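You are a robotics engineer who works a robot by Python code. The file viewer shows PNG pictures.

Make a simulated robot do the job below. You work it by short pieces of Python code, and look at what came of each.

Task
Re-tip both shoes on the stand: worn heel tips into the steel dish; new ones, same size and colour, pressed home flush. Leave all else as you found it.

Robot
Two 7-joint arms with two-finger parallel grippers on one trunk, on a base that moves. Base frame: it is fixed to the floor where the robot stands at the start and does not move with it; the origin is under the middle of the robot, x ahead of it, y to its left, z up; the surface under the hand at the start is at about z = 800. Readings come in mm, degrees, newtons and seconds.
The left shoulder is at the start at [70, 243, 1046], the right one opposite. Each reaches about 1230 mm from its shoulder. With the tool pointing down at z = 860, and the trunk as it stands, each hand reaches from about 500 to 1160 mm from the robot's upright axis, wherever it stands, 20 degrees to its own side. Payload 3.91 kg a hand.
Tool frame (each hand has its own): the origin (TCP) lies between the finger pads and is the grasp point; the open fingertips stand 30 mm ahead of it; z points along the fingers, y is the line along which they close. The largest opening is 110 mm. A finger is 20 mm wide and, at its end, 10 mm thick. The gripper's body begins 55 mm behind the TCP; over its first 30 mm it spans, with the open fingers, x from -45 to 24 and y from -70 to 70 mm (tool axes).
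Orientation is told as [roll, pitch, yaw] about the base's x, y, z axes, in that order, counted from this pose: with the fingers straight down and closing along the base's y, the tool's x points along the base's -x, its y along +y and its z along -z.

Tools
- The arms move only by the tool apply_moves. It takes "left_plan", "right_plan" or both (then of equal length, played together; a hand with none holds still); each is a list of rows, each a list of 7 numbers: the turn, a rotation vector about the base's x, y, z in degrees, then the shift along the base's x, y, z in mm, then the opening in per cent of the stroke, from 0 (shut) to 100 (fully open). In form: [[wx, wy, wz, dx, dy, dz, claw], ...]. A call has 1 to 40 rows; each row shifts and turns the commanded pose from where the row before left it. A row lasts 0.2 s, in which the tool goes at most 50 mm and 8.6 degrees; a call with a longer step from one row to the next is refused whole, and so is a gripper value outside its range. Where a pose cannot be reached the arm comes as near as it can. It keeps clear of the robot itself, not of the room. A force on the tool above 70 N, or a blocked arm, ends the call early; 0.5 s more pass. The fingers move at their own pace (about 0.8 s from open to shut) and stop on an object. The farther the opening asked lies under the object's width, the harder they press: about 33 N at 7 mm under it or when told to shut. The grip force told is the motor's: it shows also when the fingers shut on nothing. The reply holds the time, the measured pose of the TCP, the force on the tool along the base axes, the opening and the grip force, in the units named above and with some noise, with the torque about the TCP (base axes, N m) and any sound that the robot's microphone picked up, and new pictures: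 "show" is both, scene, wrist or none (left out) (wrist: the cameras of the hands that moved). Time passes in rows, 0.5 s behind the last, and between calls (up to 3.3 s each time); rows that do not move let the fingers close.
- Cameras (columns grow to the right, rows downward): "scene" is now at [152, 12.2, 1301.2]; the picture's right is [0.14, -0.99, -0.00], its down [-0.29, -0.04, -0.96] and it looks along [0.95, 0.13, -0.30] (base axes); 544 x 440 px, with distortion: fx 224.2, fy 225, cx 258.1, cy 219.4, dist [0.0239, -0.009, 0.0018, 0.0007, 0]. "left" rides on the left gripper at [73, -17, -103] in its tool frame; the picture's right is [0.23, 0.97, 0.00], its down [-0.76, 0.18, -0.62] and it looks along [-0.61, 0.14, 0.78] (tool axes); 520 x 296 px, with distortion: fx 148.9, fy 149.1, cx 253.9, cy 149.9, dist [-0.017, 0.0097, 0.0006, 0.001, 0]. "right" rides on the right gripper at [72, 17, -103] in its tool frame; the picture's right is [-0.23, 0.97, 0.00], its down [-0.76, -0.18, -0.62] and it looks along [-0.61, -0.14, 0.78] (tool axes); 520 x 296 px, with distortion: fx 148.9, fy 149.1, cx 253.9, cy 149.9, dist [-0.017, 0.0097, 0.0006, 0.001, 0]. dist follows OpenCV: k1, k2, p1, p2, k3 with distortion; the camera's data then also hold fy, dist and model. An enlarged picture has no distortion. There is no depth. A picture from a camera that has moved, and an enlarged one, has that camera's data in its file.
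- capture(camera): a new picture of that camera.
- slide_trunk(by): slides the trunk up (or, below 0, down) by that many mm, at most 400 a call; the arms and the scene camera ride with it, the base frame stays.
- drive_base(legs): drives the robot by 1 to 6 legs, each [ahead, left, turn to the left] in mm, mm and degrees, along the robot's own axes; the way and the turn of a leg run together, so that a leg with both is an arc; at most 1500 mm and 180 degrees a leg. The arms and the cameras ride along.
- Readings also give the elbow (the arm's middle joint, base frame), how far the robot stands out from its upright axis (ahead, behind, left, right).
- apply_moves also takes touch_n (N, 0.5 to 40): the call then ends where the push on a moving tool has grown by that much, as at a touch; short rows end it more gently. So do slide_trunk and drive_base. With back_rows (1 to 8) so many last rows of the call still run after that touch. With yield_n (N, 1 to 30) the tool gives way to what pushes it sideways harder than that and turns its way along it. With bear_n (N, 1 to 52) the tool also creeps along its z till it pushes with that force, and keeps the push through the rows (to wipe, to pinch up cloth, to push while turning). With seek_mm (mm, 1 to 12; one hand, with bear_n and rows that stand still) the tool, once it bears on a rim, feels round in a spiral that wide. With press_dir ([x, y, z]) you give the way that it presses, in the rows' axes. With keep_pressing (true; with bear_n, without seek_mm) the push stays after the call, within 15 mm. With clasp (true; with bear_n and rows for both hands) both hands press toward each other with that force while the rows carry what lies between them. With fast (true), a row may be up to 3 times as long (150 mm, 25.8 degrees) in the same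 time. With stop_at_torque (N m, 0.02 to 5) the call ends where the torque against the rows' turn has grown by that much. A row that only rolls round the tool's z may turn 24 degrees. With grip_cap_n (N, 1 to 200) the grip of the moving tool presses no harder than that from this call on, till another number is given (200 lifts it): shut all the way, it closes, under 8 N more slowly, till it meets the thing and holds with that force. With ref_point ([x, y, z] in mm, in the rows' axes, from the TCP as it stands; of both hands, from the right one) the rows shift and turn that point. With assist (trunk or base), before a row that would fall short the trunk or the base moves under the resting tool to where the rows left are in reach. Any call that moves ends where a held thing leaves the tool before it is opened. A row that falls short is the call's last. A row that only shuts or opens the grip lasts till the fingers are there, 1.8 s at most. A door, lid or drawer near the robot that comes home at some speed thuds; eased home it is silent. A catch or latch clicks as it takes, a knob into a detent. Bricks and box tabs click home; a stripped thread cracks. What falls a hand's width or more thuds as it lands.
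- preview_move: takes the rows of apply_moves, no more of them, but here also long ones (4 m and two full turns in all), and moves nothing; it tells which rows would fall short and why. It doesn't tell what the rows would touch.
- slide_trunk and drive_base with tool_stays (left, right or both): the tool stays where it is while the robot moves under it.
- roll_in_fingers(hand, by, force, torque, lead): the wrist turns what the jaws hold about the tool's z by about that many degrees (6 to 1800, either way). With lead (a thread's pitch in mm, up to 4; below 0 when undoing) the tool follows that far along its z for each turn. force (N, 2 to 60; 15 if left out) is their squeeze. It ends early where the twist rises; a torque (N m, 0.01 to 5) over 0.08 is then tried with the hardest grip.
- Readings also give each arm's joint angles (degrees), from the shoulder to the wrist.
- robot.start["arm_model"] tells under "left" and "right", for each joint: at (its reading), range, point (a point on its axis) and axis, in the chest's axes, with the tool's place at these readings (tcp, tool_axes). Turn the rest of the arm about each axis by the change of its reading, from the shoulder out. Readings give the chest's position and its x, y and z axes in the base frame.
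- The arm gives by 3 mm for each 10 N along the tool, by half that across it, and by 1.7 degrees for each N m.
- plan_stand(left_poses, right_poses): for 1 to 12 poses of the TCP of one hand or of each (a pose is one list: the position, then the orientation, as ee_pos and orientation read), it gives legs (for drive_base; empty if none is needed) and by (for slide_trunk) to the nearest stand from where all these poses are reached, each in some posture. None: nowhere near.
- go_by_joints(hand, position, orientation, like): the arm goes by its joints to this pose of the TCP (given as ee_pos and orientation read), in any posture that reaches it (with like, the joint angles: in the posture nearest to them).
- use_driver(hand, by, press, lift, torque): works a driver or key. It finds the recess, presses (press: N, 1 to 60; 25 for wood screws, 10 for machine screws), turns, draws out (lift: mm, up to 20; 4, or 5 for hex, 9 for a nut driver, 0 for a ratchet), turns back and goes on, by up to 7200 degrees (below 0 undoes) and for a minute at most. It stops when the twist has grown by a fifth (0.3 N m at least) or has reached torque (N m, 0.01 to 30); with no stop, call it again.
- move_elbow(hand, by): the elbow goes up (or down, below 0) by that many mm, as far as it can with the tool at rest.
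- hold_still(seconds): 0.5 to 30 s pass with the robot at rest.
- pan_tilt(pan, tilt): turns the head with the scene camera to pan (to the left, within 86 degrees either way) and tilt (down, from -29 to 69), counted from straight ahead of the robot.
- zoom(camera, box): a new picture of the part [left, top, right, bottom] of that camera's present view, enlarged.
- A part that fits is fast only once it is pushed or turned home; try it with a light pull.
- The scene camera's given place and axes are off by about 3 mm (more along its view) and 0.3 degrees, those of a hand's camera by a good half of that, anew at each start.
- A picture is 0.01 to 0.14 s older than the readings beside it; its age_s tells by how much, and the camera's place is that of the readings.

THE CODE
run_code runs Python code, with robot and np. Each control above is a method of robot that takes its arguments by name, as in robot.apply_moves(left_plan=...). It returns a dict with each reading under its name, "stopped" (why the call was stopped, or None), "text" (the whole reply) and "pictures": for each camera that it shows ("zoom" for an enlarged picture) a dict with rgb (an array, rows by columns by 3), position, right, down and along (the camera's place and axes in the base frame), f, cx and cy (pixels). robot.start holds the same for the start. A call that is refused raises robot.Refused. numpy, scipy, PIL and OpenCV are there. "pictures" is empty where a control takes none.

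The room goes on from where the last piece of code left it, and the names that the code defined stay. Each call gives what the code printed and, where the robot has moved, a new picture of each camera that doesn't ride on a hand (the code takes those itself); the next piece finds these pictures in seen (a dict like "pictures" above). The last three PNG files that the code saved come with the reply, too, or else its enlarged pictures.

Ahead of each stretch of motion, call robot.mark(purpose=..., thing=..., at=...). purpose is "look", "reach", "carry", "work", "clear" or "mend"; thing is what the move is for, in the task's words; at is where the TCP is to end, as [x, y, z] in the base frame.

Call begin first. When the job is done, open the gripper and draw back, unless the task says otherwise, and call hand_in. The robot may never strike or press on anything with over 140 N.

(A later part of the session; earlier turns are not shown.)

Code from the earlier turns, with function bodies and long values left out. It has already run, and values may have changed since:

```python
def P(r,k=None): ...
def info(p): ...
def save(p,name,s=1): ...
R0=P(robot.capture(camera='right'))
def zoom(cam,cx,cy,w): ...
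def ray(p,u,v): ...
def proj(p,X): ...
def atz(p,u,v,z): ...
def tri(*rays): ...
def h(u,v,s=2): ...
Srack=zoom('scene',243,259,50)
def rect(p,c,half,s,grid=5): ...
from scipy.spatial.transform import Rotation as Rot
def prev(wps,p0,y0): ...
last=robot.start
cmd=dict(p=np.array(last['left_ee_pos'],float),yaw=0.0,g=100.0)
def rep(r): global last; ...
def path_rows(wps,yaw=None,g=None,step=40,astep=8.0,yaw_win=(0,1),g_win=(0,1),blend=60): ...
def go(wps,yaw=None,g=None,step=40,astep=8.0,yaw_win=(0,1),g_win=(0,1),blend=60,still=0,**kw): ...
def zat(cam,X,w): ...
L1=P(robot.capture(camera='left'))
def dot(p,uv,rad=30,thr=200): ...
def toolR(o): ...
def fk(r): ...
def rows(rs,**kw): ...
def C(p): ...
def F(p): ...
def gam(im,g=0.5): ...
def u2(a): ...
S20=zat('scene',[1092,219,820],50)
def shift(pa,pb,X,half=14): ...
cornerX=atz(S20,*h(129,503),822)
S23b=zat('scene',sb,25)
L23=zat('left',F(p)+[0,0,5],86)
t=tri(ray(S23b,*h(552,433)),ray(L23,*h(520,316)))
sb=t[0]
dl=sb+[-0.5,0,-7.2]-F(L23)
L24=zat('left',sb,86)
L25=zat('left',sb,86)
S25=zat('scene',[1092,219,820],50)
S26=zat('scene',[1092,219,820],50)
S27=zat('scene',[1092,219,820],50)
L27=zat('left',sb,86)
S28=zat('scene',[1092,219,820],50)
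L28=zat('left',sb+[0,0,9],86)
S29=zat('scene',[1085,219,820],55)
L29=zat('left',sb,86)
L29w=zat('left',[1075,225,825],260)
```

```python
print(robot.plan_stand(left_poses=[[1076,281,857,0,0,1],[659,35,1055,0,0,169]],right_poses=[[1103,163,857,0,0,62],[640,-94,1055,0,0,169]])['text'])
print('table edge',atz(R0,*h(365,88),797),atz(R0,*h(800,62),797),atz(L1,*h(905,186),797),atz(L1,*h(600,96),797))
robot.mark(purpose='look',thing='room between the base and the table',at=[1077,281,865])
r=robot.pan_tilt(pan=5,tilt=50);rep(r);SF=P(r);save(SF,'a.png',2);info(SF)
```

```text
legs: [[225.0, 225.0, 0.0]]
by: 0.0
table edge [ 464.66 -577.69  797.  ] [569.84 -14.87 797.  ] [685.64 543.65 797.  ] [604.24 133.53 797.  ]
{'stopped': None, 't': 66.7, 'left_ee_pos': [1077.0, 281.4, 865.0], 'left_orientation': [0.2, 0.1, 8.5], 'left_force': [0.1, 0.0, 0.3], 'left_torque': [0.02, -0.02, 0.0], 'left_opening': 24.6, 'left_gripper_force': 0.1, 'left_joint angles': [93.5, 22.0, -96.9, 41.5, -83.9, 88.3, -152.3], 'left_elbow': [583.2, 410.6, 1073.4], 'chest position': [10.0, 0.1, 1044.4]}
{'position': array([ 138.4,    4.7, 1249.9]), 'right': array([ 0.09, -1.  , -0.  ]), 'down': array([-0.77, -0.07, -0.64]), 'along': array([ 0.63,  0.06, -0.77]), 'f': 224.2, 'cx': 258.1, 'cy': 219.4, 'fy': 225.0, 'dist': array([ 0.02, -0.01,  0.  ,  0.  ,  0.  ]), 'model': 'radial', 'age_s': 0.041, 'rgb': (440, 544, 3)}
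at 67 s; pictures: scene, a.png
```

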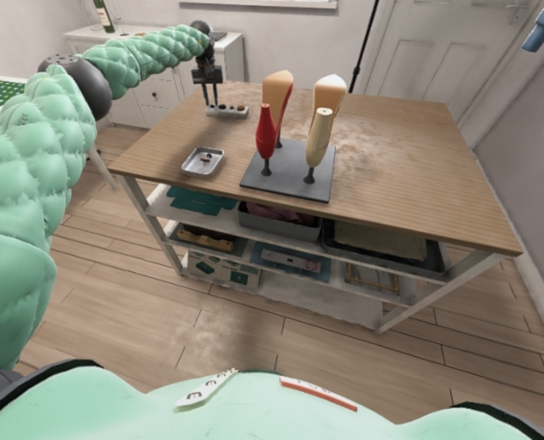

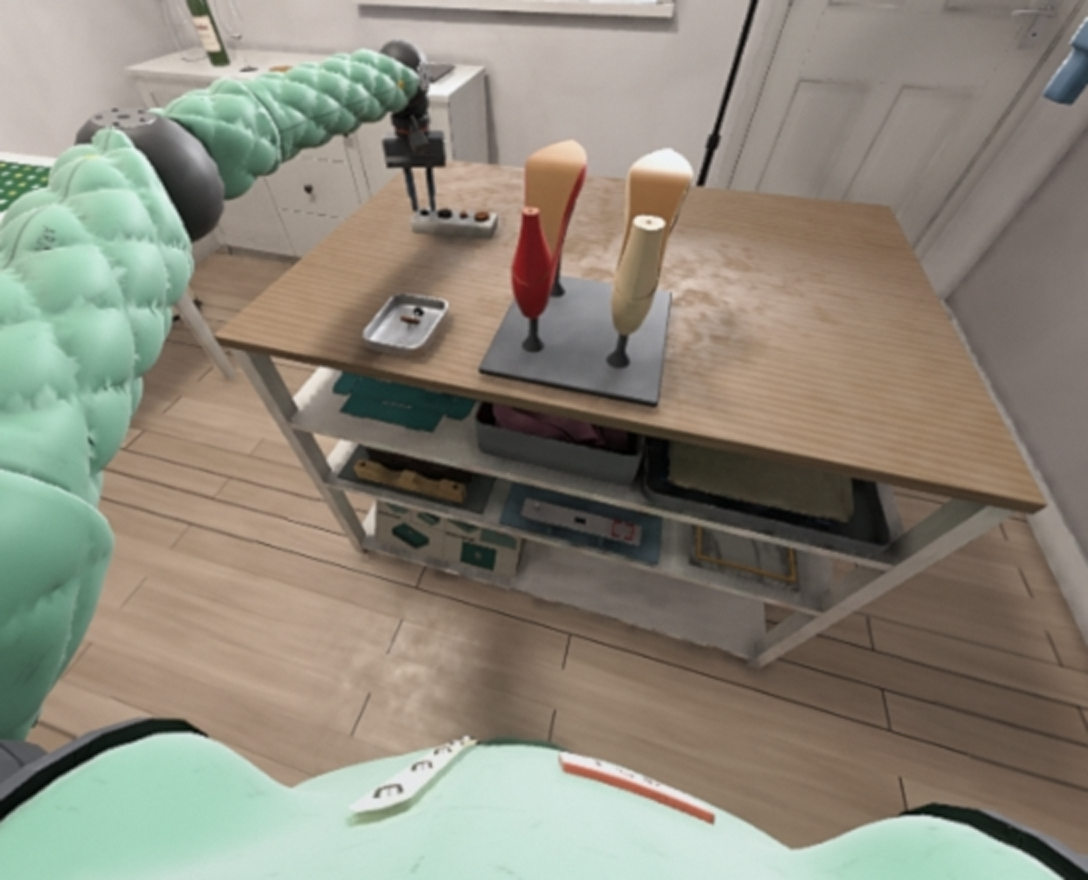

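```python
def rep(r):
    global last; last=r
    print({k:r[k] for k in r if k.startswith('left_') or k in('t','stopped','chest position')})
    print({k:r[k] for k in r if k.startswith('right_')})
    for l in r['text'].split('\n'):
        if not l.startswith(('left_','right_','t:','trunk','robot x','stands','chest','head')): print('  >',l)
robot.mark(purpose='mend',thing='bring the rack of new heel tips into reach of both hands',at=[1077,281,900])
r=rows([[0,0,0,0,0,15,22],[0,0,0,0,0,20,22]])
r=robot.drive_base(legs=[[150,130,0]],tool_stays='left');rep(r);print(r['robot x, y, heading'],r['stands out'])
if not r['stopped']:
    r=robot.slide_trunk(by=230,tool_stays='left');rep(r)
```

```text
{'stopped': None, 't': 67.6, 'left_ee_pos': [1076.6, 281.2, 901.2], 'left_orientation': [0.2, 0.2, 8.5], 'left_force': [0.0, 1.4, 0.1], 'left_torque': [0.01, -0.02, -0.01], 'left_opening': 24.6, 'left_gripper_force': 0.1, 'left_joint angles': [95.3, 21.8, -96.4, 41.0, -83.6, 90.4, -152.6], 'left_elbow': [583.2, 409.8, 1089.5], 'chest position': [9.7, -0.1, 1044.4]}
{'right_ee_pos': [557.8, -398.0, 1185.8], 'right_orientation': [0.1, 0.1, 0.0], 'right_force': [0.3, 0.1, 0.0], 'right_torque': [0.02, -0.01, -0.01], 'right_opening': 110.0, 'right_gripper_force': 0.1, 'right_joint angles': [-3.2, 127.4, 23.1, 117.7, 130.9, -86.6, 35.6], 'right_elbow': [119.0, -663.0, 1383.4]}
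  > left joints allow a turn about the tool's z of: [10.0, -330.0]
cmd {'p': array([1079.03,  279.3 ,  900.6 ]), 'yaw': np.float64(8.4), 'g': np.float64(22.0)}
{'stopped': None, 't': 72.2, 'left_ee_pos': [1075.7, 281.8, 900.9], 'left_orientation': [0.2, 0.1, 8.5], 'left_force': [0.3, -0.3, -0.9], 'left_torque': [0.02, 0.02, 0.0], 'left_opening': 24.6, 'left_gripper_force': 0.0, 'left_joint angles': [97.8, 31.1, -96.7, 78.3, -83.3, 88.5, -124.8], 'left_elbow': [697.0, 619.5, 1108.1], 'chest position': [158.3, 127.3, 1044.3]}
{'right_ee_pos': [707.6, -267.3, 1185.9], 'right_orientation': [0.1, 0.0, 0.0], 'right_force': [0.1, -0.3, 0.6], 'right_torque': [-0.02, 0.0, -0.04], 'right_opening': 110.0, 'right_gripper_force': 0.0, 'right_joint angles': [-3.2, 127.5, 23.2, 117.6, 131.0, -86.7, 35.6], 'right_elbow': [272.4, -533.7, 1383.4]}
[148.9, 130.1, -0.1] [983.0, 270.0, 577.0, 766.0]
{'stopped': None, 't': 76.2, 'left_ee_pos': [1077.0, 281.9, 899.8], 'left_orientation': [0.2, 0.2, 8.5], 'left_force': [-0.1, 0.6, 0.3], 'left_torque': [0.0, -0.01, 0.02], 'left_opening': 24.6, 'left_gripper_force': 0.1, 'left_joint angles': [85.1, 29.3, -101.6, 75.1, -91.0, 75.1, -125.1], 'left_elbow': [710.9, 605.3, 1225.0], 'chest position': [159.7, 127.1, 1273.7]}
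{'right_ee_pos': [708.8, -266.8, 1414.9], 'right_orientation': [0.1, 0.0, 0.0], 'right_force': [-0.5, 0.1, 0.2], 'right_torque': [0.0, 0.03, -0.01], 'right_opening': 110.0, 'right_gripper_force': 0.1, 'right_joint angles': [-3.1, 127.4, 23.1, 117.8, 130.9, -86.7, 35.7], 'right_elbow': [275.5, -534.7, 1612.1]}
at 76 s; pictures: scene
```

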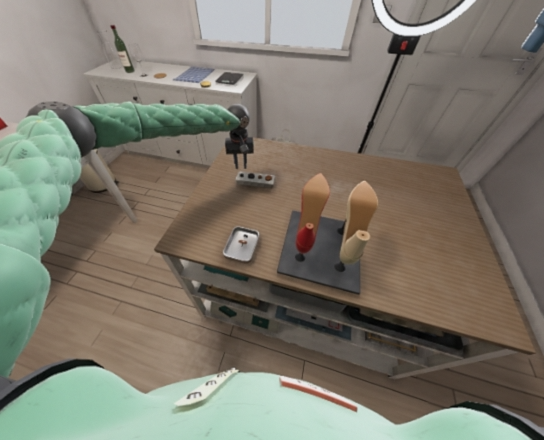

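```python
S30=zat('scene',[1071,217,820],60);save(S30,'c.png',2)
L30w=zat('left',[1071,217,825],220)
save(np.hstack([rect(L30w,[1071,217,822.3],100,3,10),rect(S30,[1071,217,822.3],100,3,10)]),'a.png')
def E(o): return Rot.from_euler('xyz',o,degrees=True)
def plan(p0,o0,g0,wps,o1,g1,step=40,astep=7.8,o_win=(0,1),g_win=(0,1),blend=60,nmin=1):
    pts=[np.array(p0,float)]+[np.array(w,float) for w in wps];o0=np.array(o0,float);o1=np.array(o1,float)
    d=[pts[0]]
    for i in range(1,len(pts)-1):
        a,b,c=pts[i-1],pts[i],pts[i+1]
        ra=min(blend,np.linalg.norm(b-a)/2);rc=min(blend,np.linalg.norm(c-b)/2)
        A=b+(a-b)/np.linalg.norm(a-b)*ra;Cc=b+(c-b)/np.linalg.norm(c-b)*rc
        for t in np.linspace(0,1,12): d.append((1-t)**2*A+2*t*(1-t)*b+t*t*Cc)
    d.append(pts[-1]);d=np.array(d)
    s=np.r_[0,np.cumsum(np.linalg.norm(np.diff(d,axis=0),axis=1)+1e-9)]
    for n in range(nmin,41):
        w=np.minimum(1,np.minimum(np.arange(n)+1,n-np.arange(n))/2.5);u=np.r_[0,np.cumsum(w)]/w.sum()
        Q=np.stack([np.interp(u*s[-1],s,d[:,k]) for k in range(3)],1)
        Rs=[E(o0+(o1-o0)*x) for x in np.clip((u-o_win[0])/(o_win[1]-o_win[0]),0,1)]
        W=np.array([(Rs[i+1]*Rs[i].inv()).as_rotvec(degrees=True) for i in range(n)])
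        G=g0+(g1-g0)*np.clip((u-g_win[0])/(g_win[1]-g_win[0]),0,1)
        if np.linalg.norm(np.diff(Q,axis=0),axis=1).max()<=step and np.linalg.norm(W,axis=1).max()<=astep: break
    else: raise ValueError('too long')
    return [[*map(float,W[i]),*map(float,Q[i+1]-Q[i]),float(G[i+1])] for i in range(n)]
oh=[0,-25,84.7];tz=toolR(oh)[:,2]
G=np.array([1076,281,809.])-88*u2(84.7);Th=G-33.5*tz;print(tz,Th)
rs=plan(last['right_ee_pos'],last['right_orientation'],100,[Th-230*tz,Th],oh,73,o_win=(0,0.75),blend=100)
print(len(rs),robot.preview_move(right_plan=rs)['text'])
print(robot.start['arm_model']['right'])
for y0,y1 in ((62,169),(-118,-11)):
    rr=[]
    seq=[(last['right_ee_pos'],last['right_orientation']),(Th-230*tz,oh),(Th,oh),(Th+[30,0,0],[0,-25,102.6]),([1103,163,900],[0,0,(102+y0)/2]),([1103,163,900],[0,0,y0]),([1103,163,857],[0,0,y0]),([1080,140,1100],[0,0,y0]),([640,-94,1100],[0,0,y1]),([640,-94,1050],[0,0,y1])]
    for (a,oa),(b,ob) in zip(seq,seq[1:]): rr.append([*map(float,(E(ob)*E(oa).inv()).as_rotvec(degrees=True)),*map(float,np.array(b)-a),50])
    print(y0,robot.preview_move(right_plan=rr)['text'])
```

```text
[ 0.04  0.42 -0.91] [1066.56  179.28  839.36]
23 right hand would fall short: row 15, 16, 17, 18, 19, 20, 21, 22, 23 (row 15: joint 1, 2 at its end (1 is at the shoulder); short by 35.0 mm and 5.0 degrees; another posture of the arm reaches the last pose; with assist the robot looks for a place from which the rows are in reach)
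{'at': [-3.48, 127.45, 23.11, 117.57, 130.83, -86.54, 35.5], 'range': [[-66.0, 170.0], [-23.0, 147.0], [-147.0, 147.0], [2.0, 144.0], [-164.0, 164.0], [-115.0, 115.0], [-172.0, 172.0]], 'point': [[62.3, -155.2, 1.3], [62.3, -241.8, 1.3], [67.6, -370.6, 99.9], [114.6, -662.1, 339.7], [261.8, -591.6, 356.3], [538.1, -395.1, 339.6], [538.9, -395.2, 284.6]], 'axis': [[0.0, -1.0, 0.0006], [-0.9986, 0.0, 0.0534], [0.0325, -0.7935, 0.6077], [-0.3528, 0.5598, 0.7498], [0.8139, 0.5789, -0.0492], [0.58, -0.8146, 0.0091], [0.0144, -0.001, -0.9999]], 'slides': [False, False, False, False, False, False, False], 'tcp': [540.8, -395.3, 149.7], 'tool_axes': [[-0.9999, 0.0008, -0.0144], [0.0008, 1.0, -0.001], [0.0144, -0.001, -0.9999]]}
62 right hand would fall short: row 1, 2, 3, 4, 5, 6, 7, 8 (row 1: joint 1, 2 at its end (1 is at the shoulder); short by 96.0 mm and 14.0 degrees; another posture of the arm reaches the last pose; with assist the robot looks for a place from which the rows are in reach)
-118 right hand would fall short: row 1, 2, 3, 4, 5, 6, 7, 8 (row 1: joint 1, 2 at its end (1 is at the shoulder); short by 96.0 mm and 14.0 degrees; another posture of the arm reaches the last pose; with assist the robot looks for a place from which the rows are in reach)
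at 76 s; pictures: scene, c.png, a.png
```

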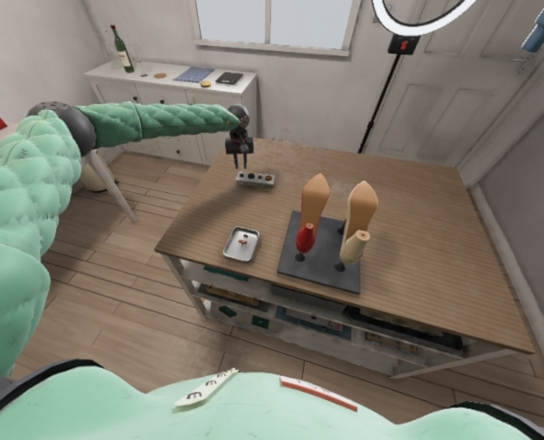

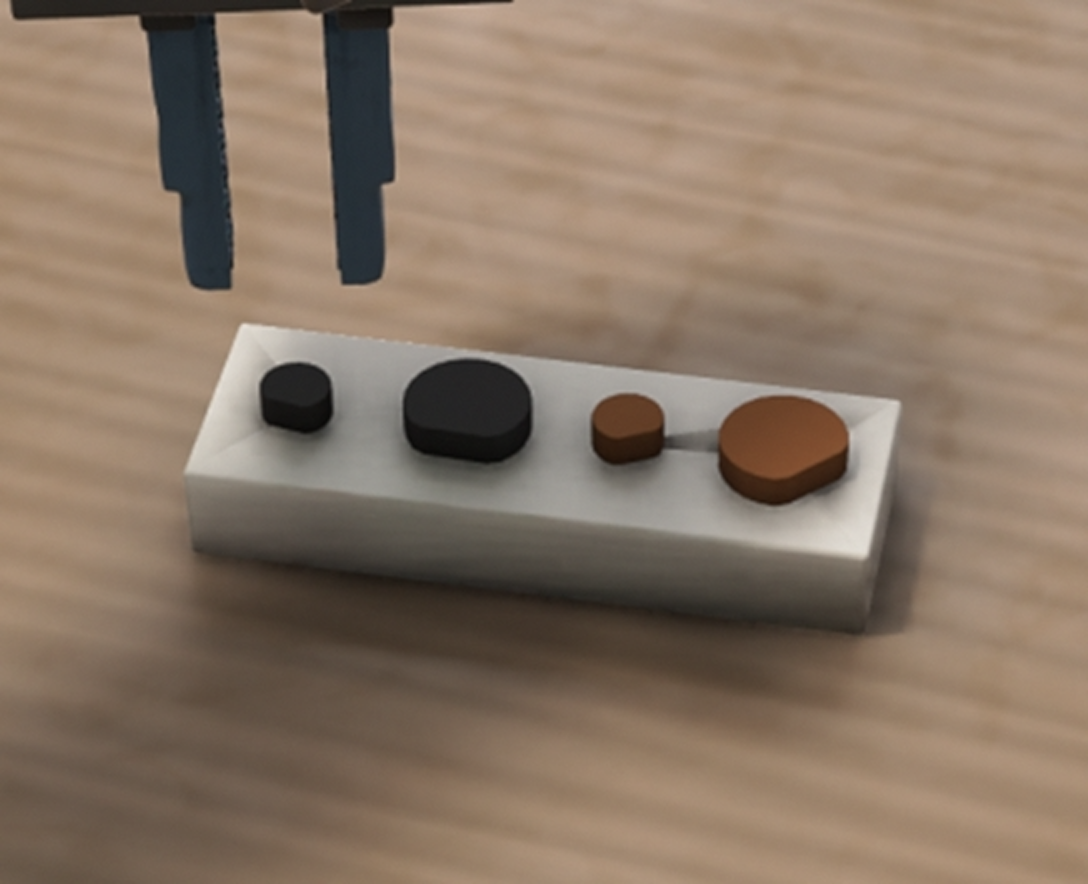

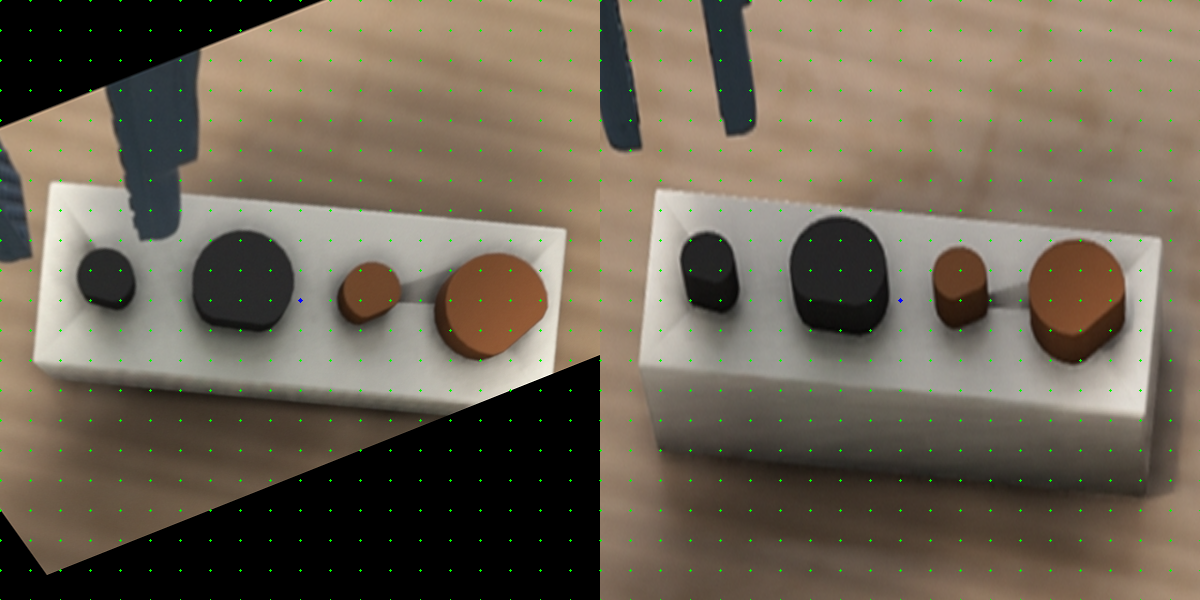

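```python
from scipy.optimize import least_squares
AM=robot.start['arm_model']
def FK(hand,q,r=None):
    r=r or last;m=AM[hand];R=np.eye(3);t=np.zeros(3);pts=[]
    for i in range(7):
        pt=np.array(m['point'][i]);pts.append(R@pt+t)
        Ri=Rot.from_rotvec(np.radians(q[i]-m['at'][i])*np.array(m['axis'][i])).as_matrix()
        t=t+R@(pt-Ri@pt);R=R@Ri
    pts.append(R@np.array(m['tcp'])+t)
    Cc=np.array(r['chest axes'])
    return np.array(pts)@Cc+r['chest position'], Cc.T@R@np.array(m['tool_axes']).T
for hd in('left','right'):
    p,R=FK(hd,last[hd+'_joint angles']);print(p[[3,7]],last[hd+'_elbow'],last[hd+'_ee_pos'],R)
def IK(hand,pos,o,q0,ez=None):
    Rt=toolR(o);rg=np.array(AM[hand]['range'])
    def res(q):
        p,R=FK(hand,q);e=[*(p[7]-pos),*(5*Rot.from_matrix(R@Rt.T).as_rotvec(degrees=True))]
        if ez: e.append(0.05*(p[3,2]-ez))
        return np.r_[e,0.002*(q-q0)]
    s=least_squares(res,np.clip(q0,rg[:,0]+1,rg[:,1]-1),bounds=(rg[:,0],rg[:,1]));return s.x,np.linalg.norm(s.fun[:6])
rng=np.random.default_rng(0);rg=np.array(AM['right']['range']);sols=[]
for k in range(30):
    q,e=IK('right',Th,oh,rng.uniform(rg[:,0],rg[:,1]),1300)
    if e<1 and not any(np.abs(q-s).max()<10 for s in sols): sols.append(q);print(q,FK('right',q)[0][[3,5]])
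S31=P(robot.capture(camera='scene'))
print('ring light',tri(ray(robot.start['pictures']['scene'],362,170),ray(S31,403,45)))
print('wall',atz(R0,*h(240,140),0),atz(R0,*h(325,305),0),atz(SF,*h(1080,610),0))
```

```text
[[ 708.76  603.44 1224.95]
 [1070.44  280.69  907.74]] [710.9, 605.3, 1225.0] [1077.0, 281.9, 899.8] [[-0.99 -0.15  0.01]
 [-0.15  0.99  0.  ]
 [-0.01  0.   -1.  ]]
[[ 275.26 -535.87 1611.2 ]
 [ 699.19 -267.56 1419.63]] [275.5, -534.7, 1612.1] [708.8, -266.8, 1414.9] [[-1.    0.    0.01]
 [ 0.    1.   -0.  ]
 [-0.01 -0.   -1.  ]]
[  95.63    9.68 -134.7    68.25  -38.36   35.32  123.81] [[ 759.8  -179.41 1300.12]
 [1059.19   99.35 1011.49]]
[  95.6     9.71 -134.62   68.26  141.51  -35.35  -56.11] [[ 759.78 -179.64 1299.85]
 [1059.19   99.44 1011.53]]
ring light (array([1634.54, -420.31, 1180.59]), [1.17, 1.17])
wall [  468.36 -1454.88     0.  ] [ 1282.22 -1631.58     0.  ] [  705.08 -1474.66     0.  ]
at 76 s; pictures: none, as the robot has not moved
```

```python
q=sols[1] if sols[1][4]>0 else sols[0]
shoe_pts=np.array([[870,-10,1026],[810,40,1026],[810,-40,1026],[845,-139,1026],[790,-90,1026],[780,-170,1026],[659,35,1030],[640,-94,1030]])
def segd(a,b,Pn):
    t=np.clip((Pn-a)@(b-a)/((b-a)@(b-a)),0,1);return np.linalg.norm(a+t[:,None]*(b-a)-Pn,axis=1).min()
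for pos,o in ((Th-200*tz,oh),(Th,oh),(Th+[31,3,0],[0,-25,102.6]),([1103,163,857],[0,0,62]),([1080,140,1100],[0,0,62]),([640,-94,1055],[0,0,169])):
    for ez in (1150,1220,1290):
        qq,e=IK('right',pos,o,q,ez);p,_=FK('right',qq);print(np.round(pos),ez,np.round(qq),round(e,1),np.round(p[3]),'clear',round(segd(p[3],p[5],shoe_pts)))
q0=np.array(last['right_joint angles'])
for pos,o,ez in ((Th-250*tz,oh,1400),([1000,0,1200],[0,-20,70],1480)):
    q1,e=IK('right',pos,o,q,ez);print(q1,e)
    for s in np.linspace(0,1,9):
        p,R=FK('right',q0+(q1-q0)*s);print(np.round(p[3]),np.round(p[5]),np.round(p[7]),R[:,2])
```

```text
[1059.   95. 1021.] 1150 [ 74.  28. -74.  80.  89. -76. -36.] 0.0 [ 700. -339. 1150.] clear 149
[1059.   95. 1021.] 1220 [ 84.  29. -89.  80. 100. -67. -37.] 0.0 [ 708. -348. 1220.] clear 186
[1059.   95. 1021.] 1290 [  93.   29. -104.   80.  111.  -58.  -40.] 0.0 [ 714. -342. 1290.] clear 217
[1067.  179.  839.] 1150 [ 77.  19. -98.  68.  99. -54. -41.] 0.0 [ 732. -253. 1150.] clear 75
[1067.  179.  839.] 1220 [  86.   16. -114.   68.  115.  -45.  -44.] 0.0 [ 748. -233. 1220.] clear 97
[1067.  179.  839.] 1290 [  94.   11. -132.   68.  137.  -36.  -54.] 0.0 [ 759. -189. 1290.] clear 118
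[1098.  182.  839.] 1150 [ 77.  13. -98.  55. 109. -63. -68.] 0.0 [ 743. -201. 1150.] clear 88
[1098.  182.  839.] 1220 [  86.   10. -118.   55.  131.  -54.  -74.] 0.0 [ 758. -178. 1220.] clear 115
[1098.  182.  839.] 1290 [  95.    3. -142.   55.  161.  -47.  -87.] 0.0 [ 764. -119. 1290.] clear 142
[1103  163  857] 1150 [ 77.  10. -93.  57.  82. -79. -14.] 0.0 [ 747. -173. 1150.] clear 87
[1103  163  857] 1220 [  86.    8. -112.   57.   99.  -69.  -14.] 0.0 [ 760. -158. 1220.] clear 124
[1103  163  857] 1290 [  94.    3. -133.   57.  120.  -59.  -19.] 0.0 [ 764. -114. 1290.] clear 160
[1080  140 1100] 1150 [  75.   13.  -61.   70.   66. -108.  -13.] 0.0 [ 743. -202. 1150.] clear 133
[1080  140 1100] 1220 [ 83.  16. -76.  70.  80. -99. -10.] 0.0 [ 749. -229. 1220.] clear 202
[1080  140 1100] 1290 [ 92.  17. -91.  70.  92. -90.  -9.] 0.0 [ 750. -237. 1290.] clear 264
[ 640  -94 1055] 1150 [  63.   60.  -64.  141.   83. -101.  -91.] 0.0 [ 498. -565. 1150.] clear 211
[ 640  -94 1055] 1220 [ 78.  62. -81. 141.  85. -93. -91.] 0.0 [ 503. -575. 1220.] clear 215
[ 640  -94 1055] 1290 [ 95.  62. -99. 141.  87. -85. -90.] 0.0 [ 508. -575. 1290.] clear 215
[ 106.99   26.73 -121.55   81.82  128.71  -50.95  -47.07] 5.0738168792752915e-05
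[ 275. -536. 1611.] [ 698. -267. 1610.] [ 699. -268. 1420.] [ 0.01 -0.   -1.  ]
[ 216. -604. 1506.] [ 686. -439. 1563.] [ 707. -388. 1381.] [ 0.11  0.27 -0.96]
[ 211. -645. 1385.] [ 697. -545. 1458.] [ 733. -450. 1298.] [ 0.19  0.5  -0.84]
[ 261. -655. 1275.] [ 750. -566. 1336.] [ 790. -438. 1201.] [ 0.21  0.67 -0.71]
[ 354. -635. 1201.] [ 836. -504. 1237.] [ 866. -355. 1122.] [ 0.16  0.78 -0.6 ]
[ 469. -588. 1178.] [ 924. -380. 1183.] [ 936. -225. 1075.] [ 0.06  0.82 -0.57]
[ 580. -517. 1210.] [ 990. -233. 1174.] [ 985.  -86. 1054.] [-0.03  0.77 -0.63]
[ 663. -429. 1289.] [1028. -100. 1194.] [1018.   22. 1049.] [-0.05  0.64 -0.77]
[ 704. -330. 1400.] [1049.   -6. 1238.] [1057.   74. 1066.] [ 0.04  0.42 -0.91]
[ 119.31   35.95 -121.12   93.93  121.35  -58.15  -24.45] 8.322873729953623e-05
[ 275. -536. 1611.] [ 698. -267. 1610.] [ 699. -268. 1420.] [ 0.01 -0.   -1.  ]
[ 208. -600. 1516.] [ 673. -423. 1575.] [ 695. -381. 1391.] [ 0.12  0.22 -0.97]
[ 196. -640. 1403.] [ 674. -521. 1492.] [ 711. -439. 1325.] [ 0.2   0.43 -0.88]
[ 239. -656. 1303.] [ 718. -543. 1396.] [ 759. -430. 1250.] [ 0.22  0.6  -0.77]
[ 325. -646. 1238.] [ 794. -492. 1325.] [ 827. -358. 1194.] [ 0.17  0.71 -0.69]
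[ 433. -612. 1226.] [ 874. -387. 1295.] [ 892. -247. 1168.] [ 0.09  0.74 -0.67]
[ 534. -558. 1269.] [ 934. -259. 1303.] [ 938. -128. 1165.] [ 0.02  0.69 -0.72]
[ 606. -488. 1360.] [ 965. -141. 1333.] [ 969.  -37. 1174.] [ 0.02  0.55 -0.84]
[ 630. -406. 1480.] [ 978.  -61. 1378.] [1000.   -0. 1200.] [ 0.12  0.32 -0.94]
at 76 s; pictures: none, as the robot has not moved
```

```python
hp=[1025,35,1170]
q1,e=IK('right',hp,oh,q,1440);print(q1,e)
robot.mark(purpose='reach',thing='rack of new heel tips, to hold it down',at=[float(x) for x in Th])
r=robot.go_by_joints(hand='right',position=hp,orientation=oh,like=[float(x) for x in q1]);rep(r)
assert not r['stopped']
rs=plan(r['right_ee_pos'],r['right_orientation'],100,[Th-170*tz,Th-55*tz],oh,76)
pv=robot.preview_move(right_plan=rs)['text'];print(pv);assert 'every' in pv
r=robot.apply_moves(right_plan=rs);rep(r)
R32=P(robot.capture(camera='right'));save(R32,'a.png',2)
S32=zat('scene',[1071,190,900],150);save(S32,'c.png',2)
R32w=zat('right',[1071,200,822],220);L32w=zat('left',[1071,217,825],220)
save(np.hstack([rect(L32w,[1071,217,822.3],100,3,10),rect(R32w,[1071,217,822.3],100,3,10)]),'b.png')
```

```text
[ 112.83   33.29 -117.26   87.82  127.28  -58.04  -43.71] 5.536447942304285e-05
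{'stopped': None, 't': 84.9, 'left_ee_pos': [1076.6, 281.7, 901.9], 'left_orientation': [0.1, 0.1, 8.5], 'left_force': [0.4, 0.3, 0.3], 'left_torque': [-0.02, -0.02, -0.01], 'left_opening': 24.6, 'left_gripper_force': 0.1, 'left_joint angles': [85.0, 29.6, -101.2, 75.8, -91.5, 75.4, -124.6], 'left_elbow': [704.6, 607.0, 1226.3], 'chest position': [163.9, 128.6, 1275.2]}
{'right_ee_pos': [1024.7, 35.0, 1169.7], 'right_orientation': [0.2, -25.3, 84.5], 'right_force': [-0.1, 1.0, -0.4], 'right_torque': [-0.03, 0.03, 0.01], 'right_opening': 110.0, 'right_gripper_force': 0.1, 'right_joint angles': [110.3, 35.8, -111.8, 90.0, 122.4, -60.3, -40.2], 'right_elbow': [653.3, -397.7, 1421.1]}
every row is in reach
{'stopped': None, 't': 87.9, 'left_ee_pos': [1076.3, 283.0, 901.5], 'left_orientation': [0.1, 0.2, 8.5], 'left_force': [-0.2, 0.7, -0.6], 'left_torque': [0.01, -0.02, -0.02], 'left_opening': 24.6, 'left_gripper_force': 0.1, 'left_joint angles': [85.1, 29.7, -101.2, 76.0, -91.4, 75.4, -124.6], 'left_elbow': [705.4, 608.4, 1228.3], 'chest position': [165.1, 129.7, 1274.3]}
{'right_ee_pos': [1065.8, 156.3, 889.1], 'right_orientation': [-0.2, -24.4, 85.1], 'right_force': [1.5, 0.4, -0.3], 'right_torque': [-0.01, 0.01, 0.03], 'right_opening': 84.2, 'right_gripper_force': 0.0, 'right_joint angles': [91.9, 19.9, -116.5, 75.2, 116.0, -45.3, -42.1], 'right_elbow': [741.5, -264.4, 1278.2]}
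  > right joints allow a turn about the tool's z of: [240.0, -130.0]
at 88 s; pictures: scene, a.png, c.png, b.png
```

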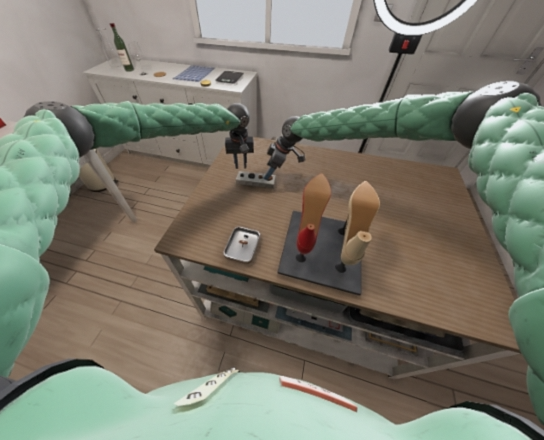

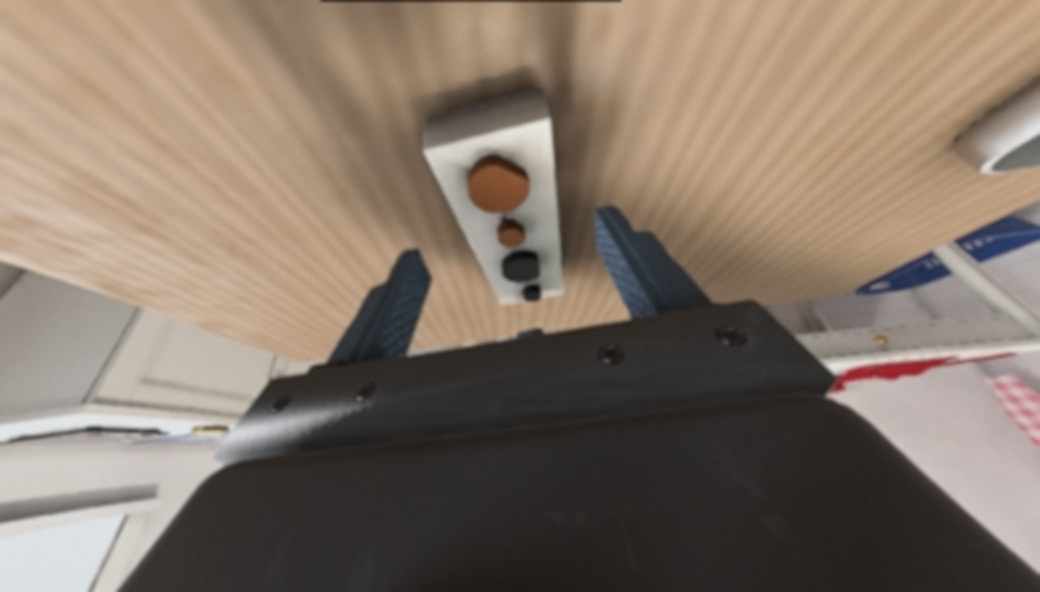

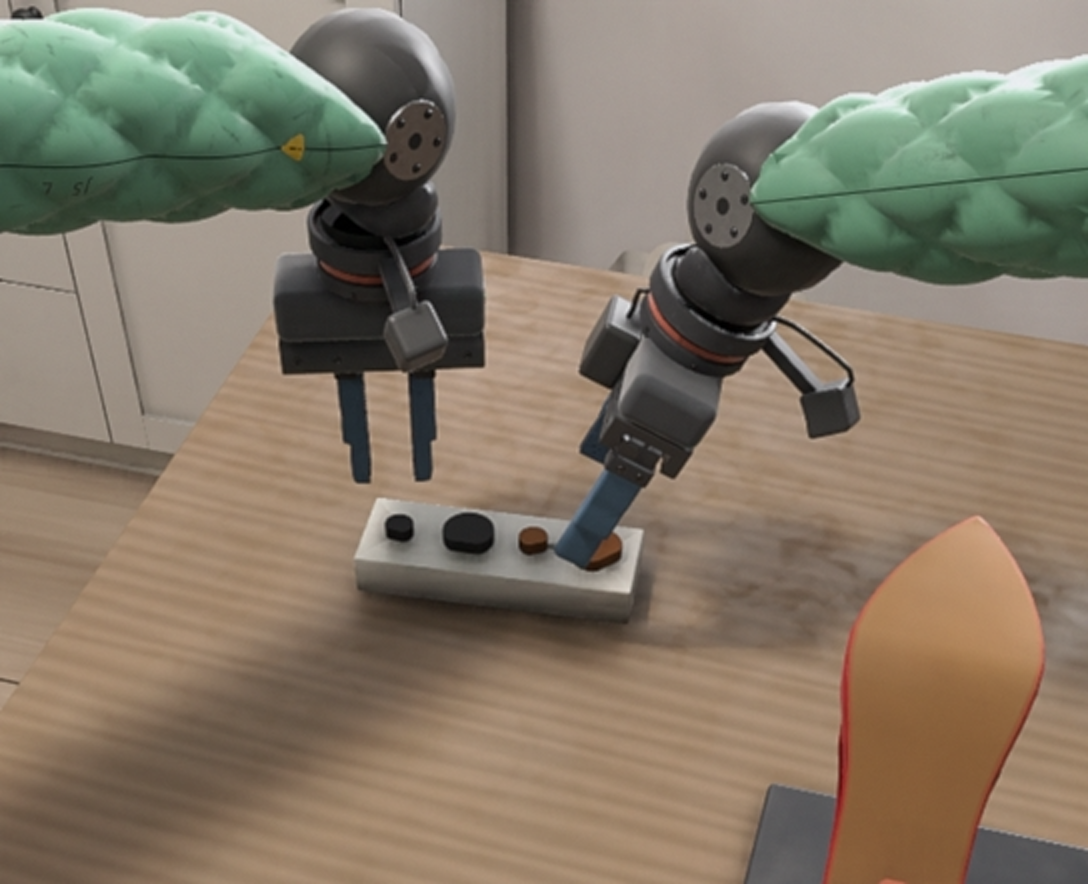

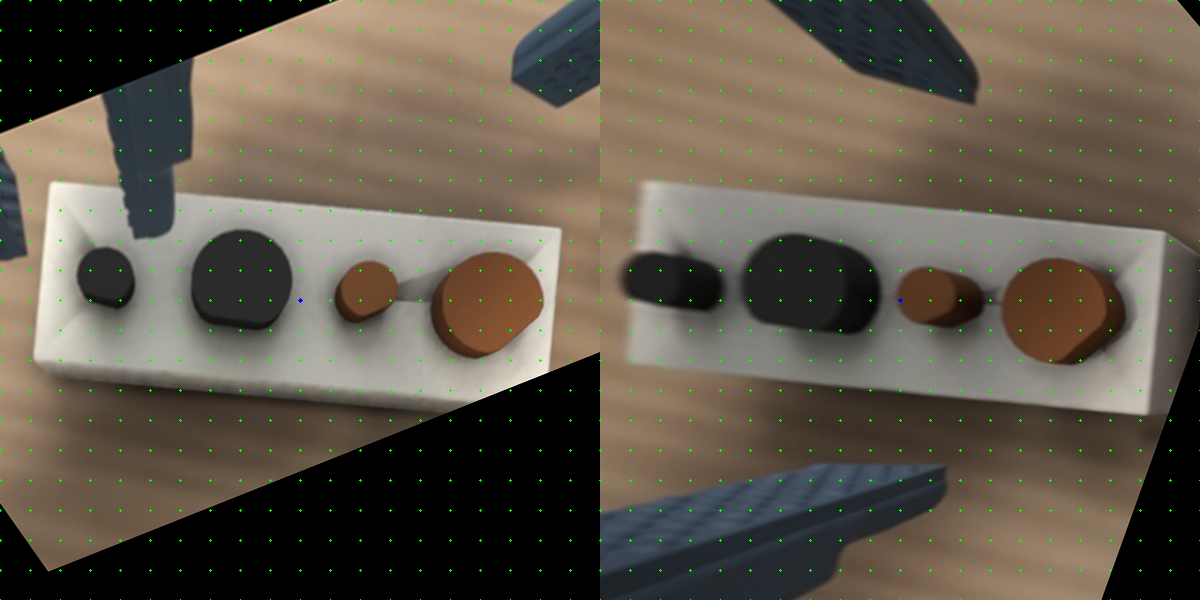

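```python
rs=plan(last['right_ee_pos'],last['right_orientation'],76,[Th+[1.5,0,0]],oh,76,step=18)
r=robot.apply_moves(right_plan=rs+[[0,0,0,0,0,0,0]]*2);rep(r)
assert not r['stopped'] and 54<r['right_opening']<62
robot.mark(purpose='mend',thing='turn the rack of new heel tips back as it was',at=[1094,178,839])
ref=np.array([1077,281,822])-r['right_ee_pos']
r=robot.apply_moves(right_plan=[[0,0,17.9/5,-1,-0.7,0,0]]*5,ref_point=[float(x) for x in ref]);rep(r)
S33=zat('scene',[1085,200,870],110);save(S33,'c.png',2)
L33w=zat('left',[1078,240,825],220);S33w=zat('scene',[1085,219,820],60)
save(np.hstack([rect(L33w,[1085,219,822.3],100,3,10),rect(Srack,[1085,219,820.5],100,3,10)]),'b.png')
L33=zat('left',[1072,277.5,830],86)
save(gam(rect(L33,[1072,277.5,830.5],25,12)),'a.png');print(F(L33))
```

```text
{'stopped': None, 't': 90.2, 'left_ee_pos': [1076.3, 283.2, 901.4], 'left_orientation': [0.1, 0.2, 8.5], 'left_force': [-0.3, 0.5, -0.4], 'left_mean force': [-0.31, -0.18, 0.31], 'left_torque': [-0.01, 0.01, -0.02], 'left_opening': 24.6, 'left_gripper_force': 0.0, 'left_joint angles': [85.2, 29.7, -101.1, 76.0, -91.4, 75.5, -124.5], 'left_elbow': [705.4, 608.4, 1228.3], 'chest position': [166.3, 131.0, 1273.1]}
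{'right_ee_pos': [1067.8, 178.3, 840.4], 'right_orientation': [0.3, -25.3, 84.6], 'right_force': [0.6, -0.1, -0.5], 'right_mean force': [-0.24, -0.26, 0.47], 'right_torque': [0.07, 0.02, 0.0], 'right_opening': 59.9, 'right_gripper_force': 32.9, 'right_joint angles': [88.0, 17.0, -116.4, 70.9, 116.3, -43.3, -43.4], 'right_elbow': [742.1, -239.3, 1238.8]}
  > right joints allow a turn about the tool's z of: [240.0, -130.0]
{'stopped': None, 't': 91.5, 'left_ee_pos': [1076.2, 283.2, 901.6], 'left_orientation': [0.0, 0.1, 8.5], 'left_force': [0.3, -0.6, -0.3], 'left_torque': [0.01, 0.01, 0.02], 'left_opening': 24.6, 'left_gripper_force': 0.0, 'left_joint angles': [85.2, 29.7, -101.1, 76.1, -91.4, 75.5, -124.5], 'left_elbow': [705.4, 608.4, 1228.3], 'chest position': [166.3, 131.3, 1273.0]}
{'right_ee_pos': [1093.3, 179.0, 839.5], 'right_orientation': [0.3, -25.2, 102.2], 'right_force': [-0.2, 1.8, 2.0], 'right_torque': [0.0, -0.07, 0.06], 'right_opening': 59.9, 'right_gripper_force': 33.0, 'right_joint angles': [83.8, 14.2, -109.7, 60.1, 120.3, -56.3, -68.1], 'right_elbow': [745.8, -212.9, 1204.7]}
  > right joints allow a turn about the tool's z of: [260.0, -100.0]
[1079.33  283.3   866.29]
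at 92 s; pictures: scene, c.png, b.png, a.png
```

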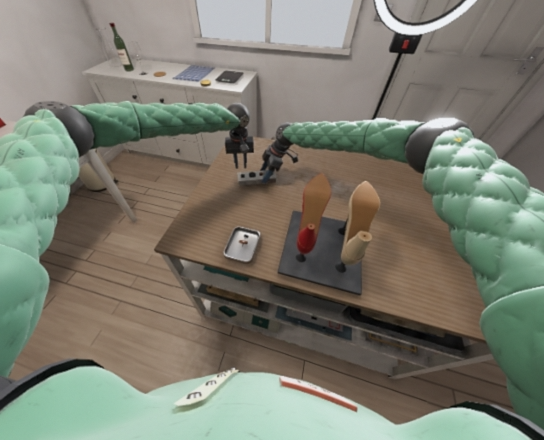

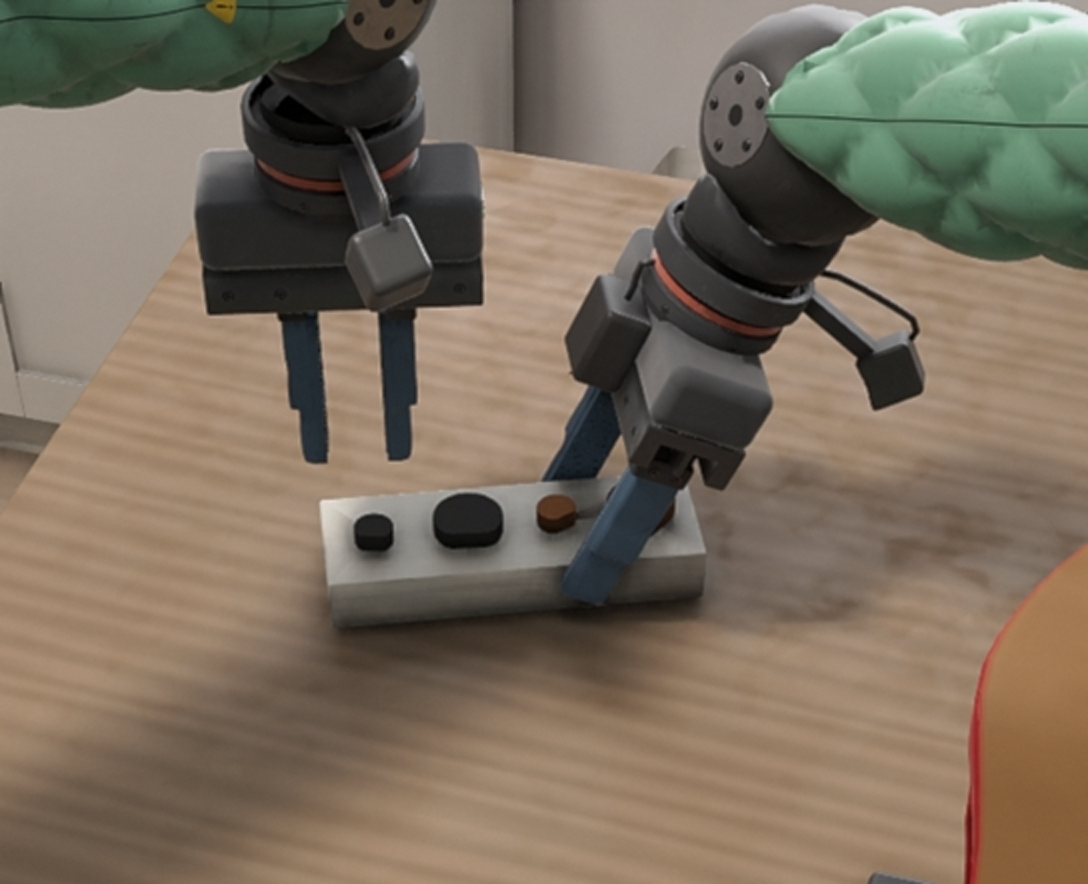

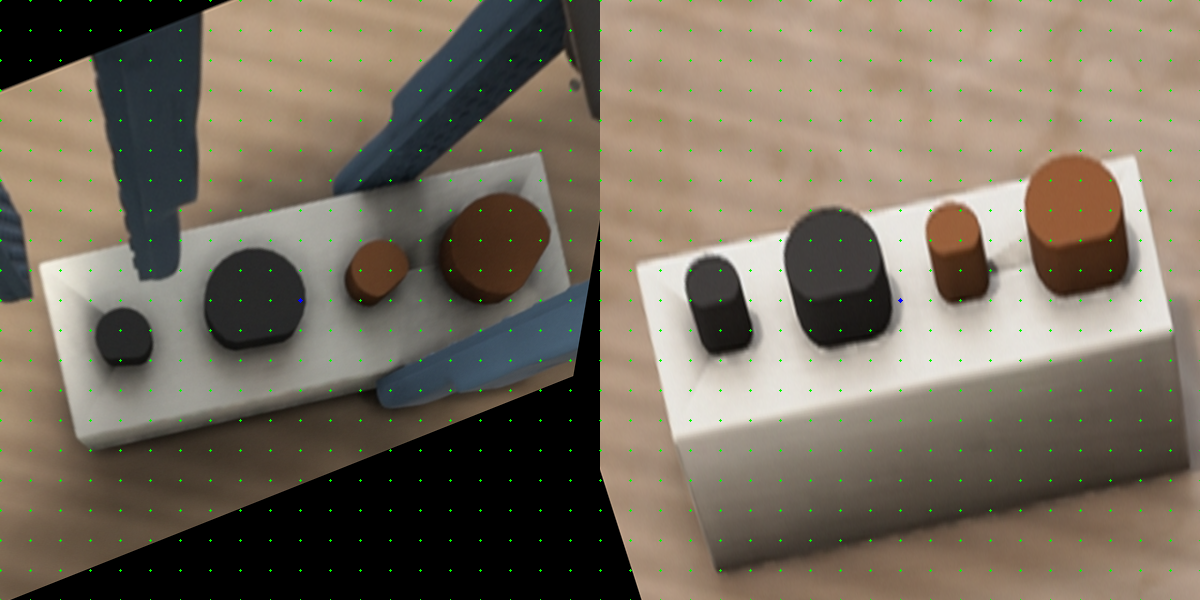

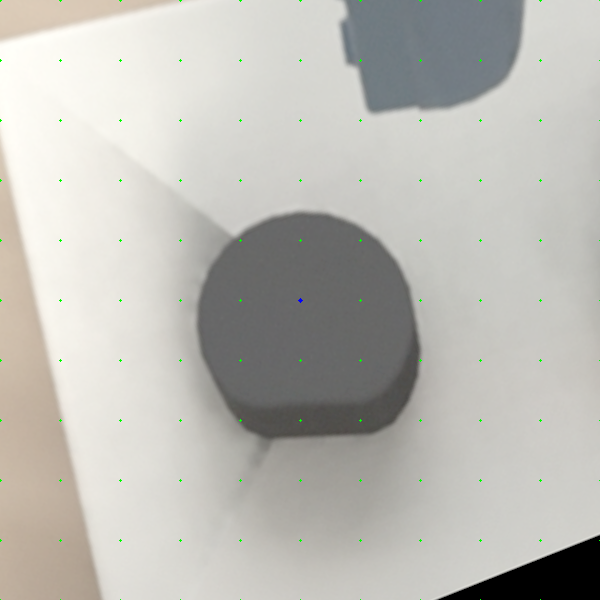

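```python
robot.mark(purpose='work',thing='hold the rack of new heel tips down',at=[1093,179,839])
r=robot.apply_moves(right_plan=[[0,0,0,0,0,0,0]]*4,bear_n=18,press_dir=[0,0,-1],keep_pressing=True);rep(r)
robot.mark(purpose='reach',thing='new small black heel tip',at=[1068,277,857])
cmd['p']=np.array(r['left_ee_pos'],float)
sb=np.array([1070.3,277.0,830.5])
r=go([cmd['p']+sb+[0,0,5]-F(P(robot.capture(camera='left')))],yaw=2.0,g=19.3,step=14)
L34=zat('left',sb,86);save(gam(L34['rgb'],0.7),'b.png',2)
S34=zat('scene',sb,45);save(S34,'c.png',2)
save(gam(rect(L34,sb,25,12)),'a.png');print(F(L34))
```

```text
{'stopped': None, 't': 92.5, 'left_ee_pos': [1075.8, 283.1, 901.6], 'left_orientation': [0.1, 0.1, 8.5], 'left_force': [0.4, -0.9, 0.2], 'left_mean force': [0.27, 0.15, -0.25], 'left_torque': [-0.02, 0.0, -0.02], 'left_opening': 24.6, 'left_gripper_force': 0.1, 'left_joint angles': [85.1, 29.6, -101.1, 75.7, -91.4, 75.5, -124.8], 'left_elbow': [704.1, 607.2, 1226.6], 'chest position': [162.7, 131.6, 1273.0]}
{'right_ee_pos': [1093.6, 179.0, 840.0], 'right_orientation': [0.2, -25.6, 102.2], 'right_force': [-4.5, -3.7, 21.5], 'right_mean force': [-1.24, -0.13, 13.17], 'right_still pressing with': 18, 'right_torque': [0.4, 0.11, 0.14], 'right_opening': 59.9, 'right_gripper_force': 32.7, 'right_joint angles': [83.3, 14.0, -109.2, 59.3, 120.4, -56.5, -68.8], 'right_elbow': [750.5, -209.4, 1195.6]}
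  > right joints allow a turn about the tool's z of: [260.0, -100.0]
{'stopped': None, 't': 94.4, 'left_ee_pos': [1067.9, 274.5, 871.1], 'left_orientation': [-0.1, -0.1, 2.1], 'left_force': [0.0, 0.1, 0.5], 'left_torque': [0.01, 0.0, 0.01], 'left_opening': 21.5, 'left_gripper_force': 0.0, 'left_joint angles': [83.3, 29.1, -101.7, 75.9, -92.8, 73.5, -130.1], 'left_elbow': [702.4, 602.3, 1208.6], 'chest position': [162.7, 131.5, 1272.8]}
{'right_ee_pos': [1094.7, 179.3, 840.3], 'right_orientation': [0.2, -25.8, 102.5], 'right_force': [-0.4, 1.8, 14.5], 'right_still pressing with': 18, 'right_torque': [0.1, -0.11, -0.13], 'right_opening': 59.9, 'right_gripper_force': 32.6, 'right_joint angles': [83.1, 14.0, -109.0, 59.1, 120.5, -56.6, -69.3], 'right_elbow': [748.3, -209.1, 1200.8]}
  > left joints allow a turn about the tool's z of: [40.0, -300.0]
cmd {'p': array([1067.17,  276.84,  870.8 ]), 'yaw': 2.0, 'g': 19.3} 4
[1069.06  274.68  836.57]
at 94 s; pictures: scene, b.png, c.png, a.png
```

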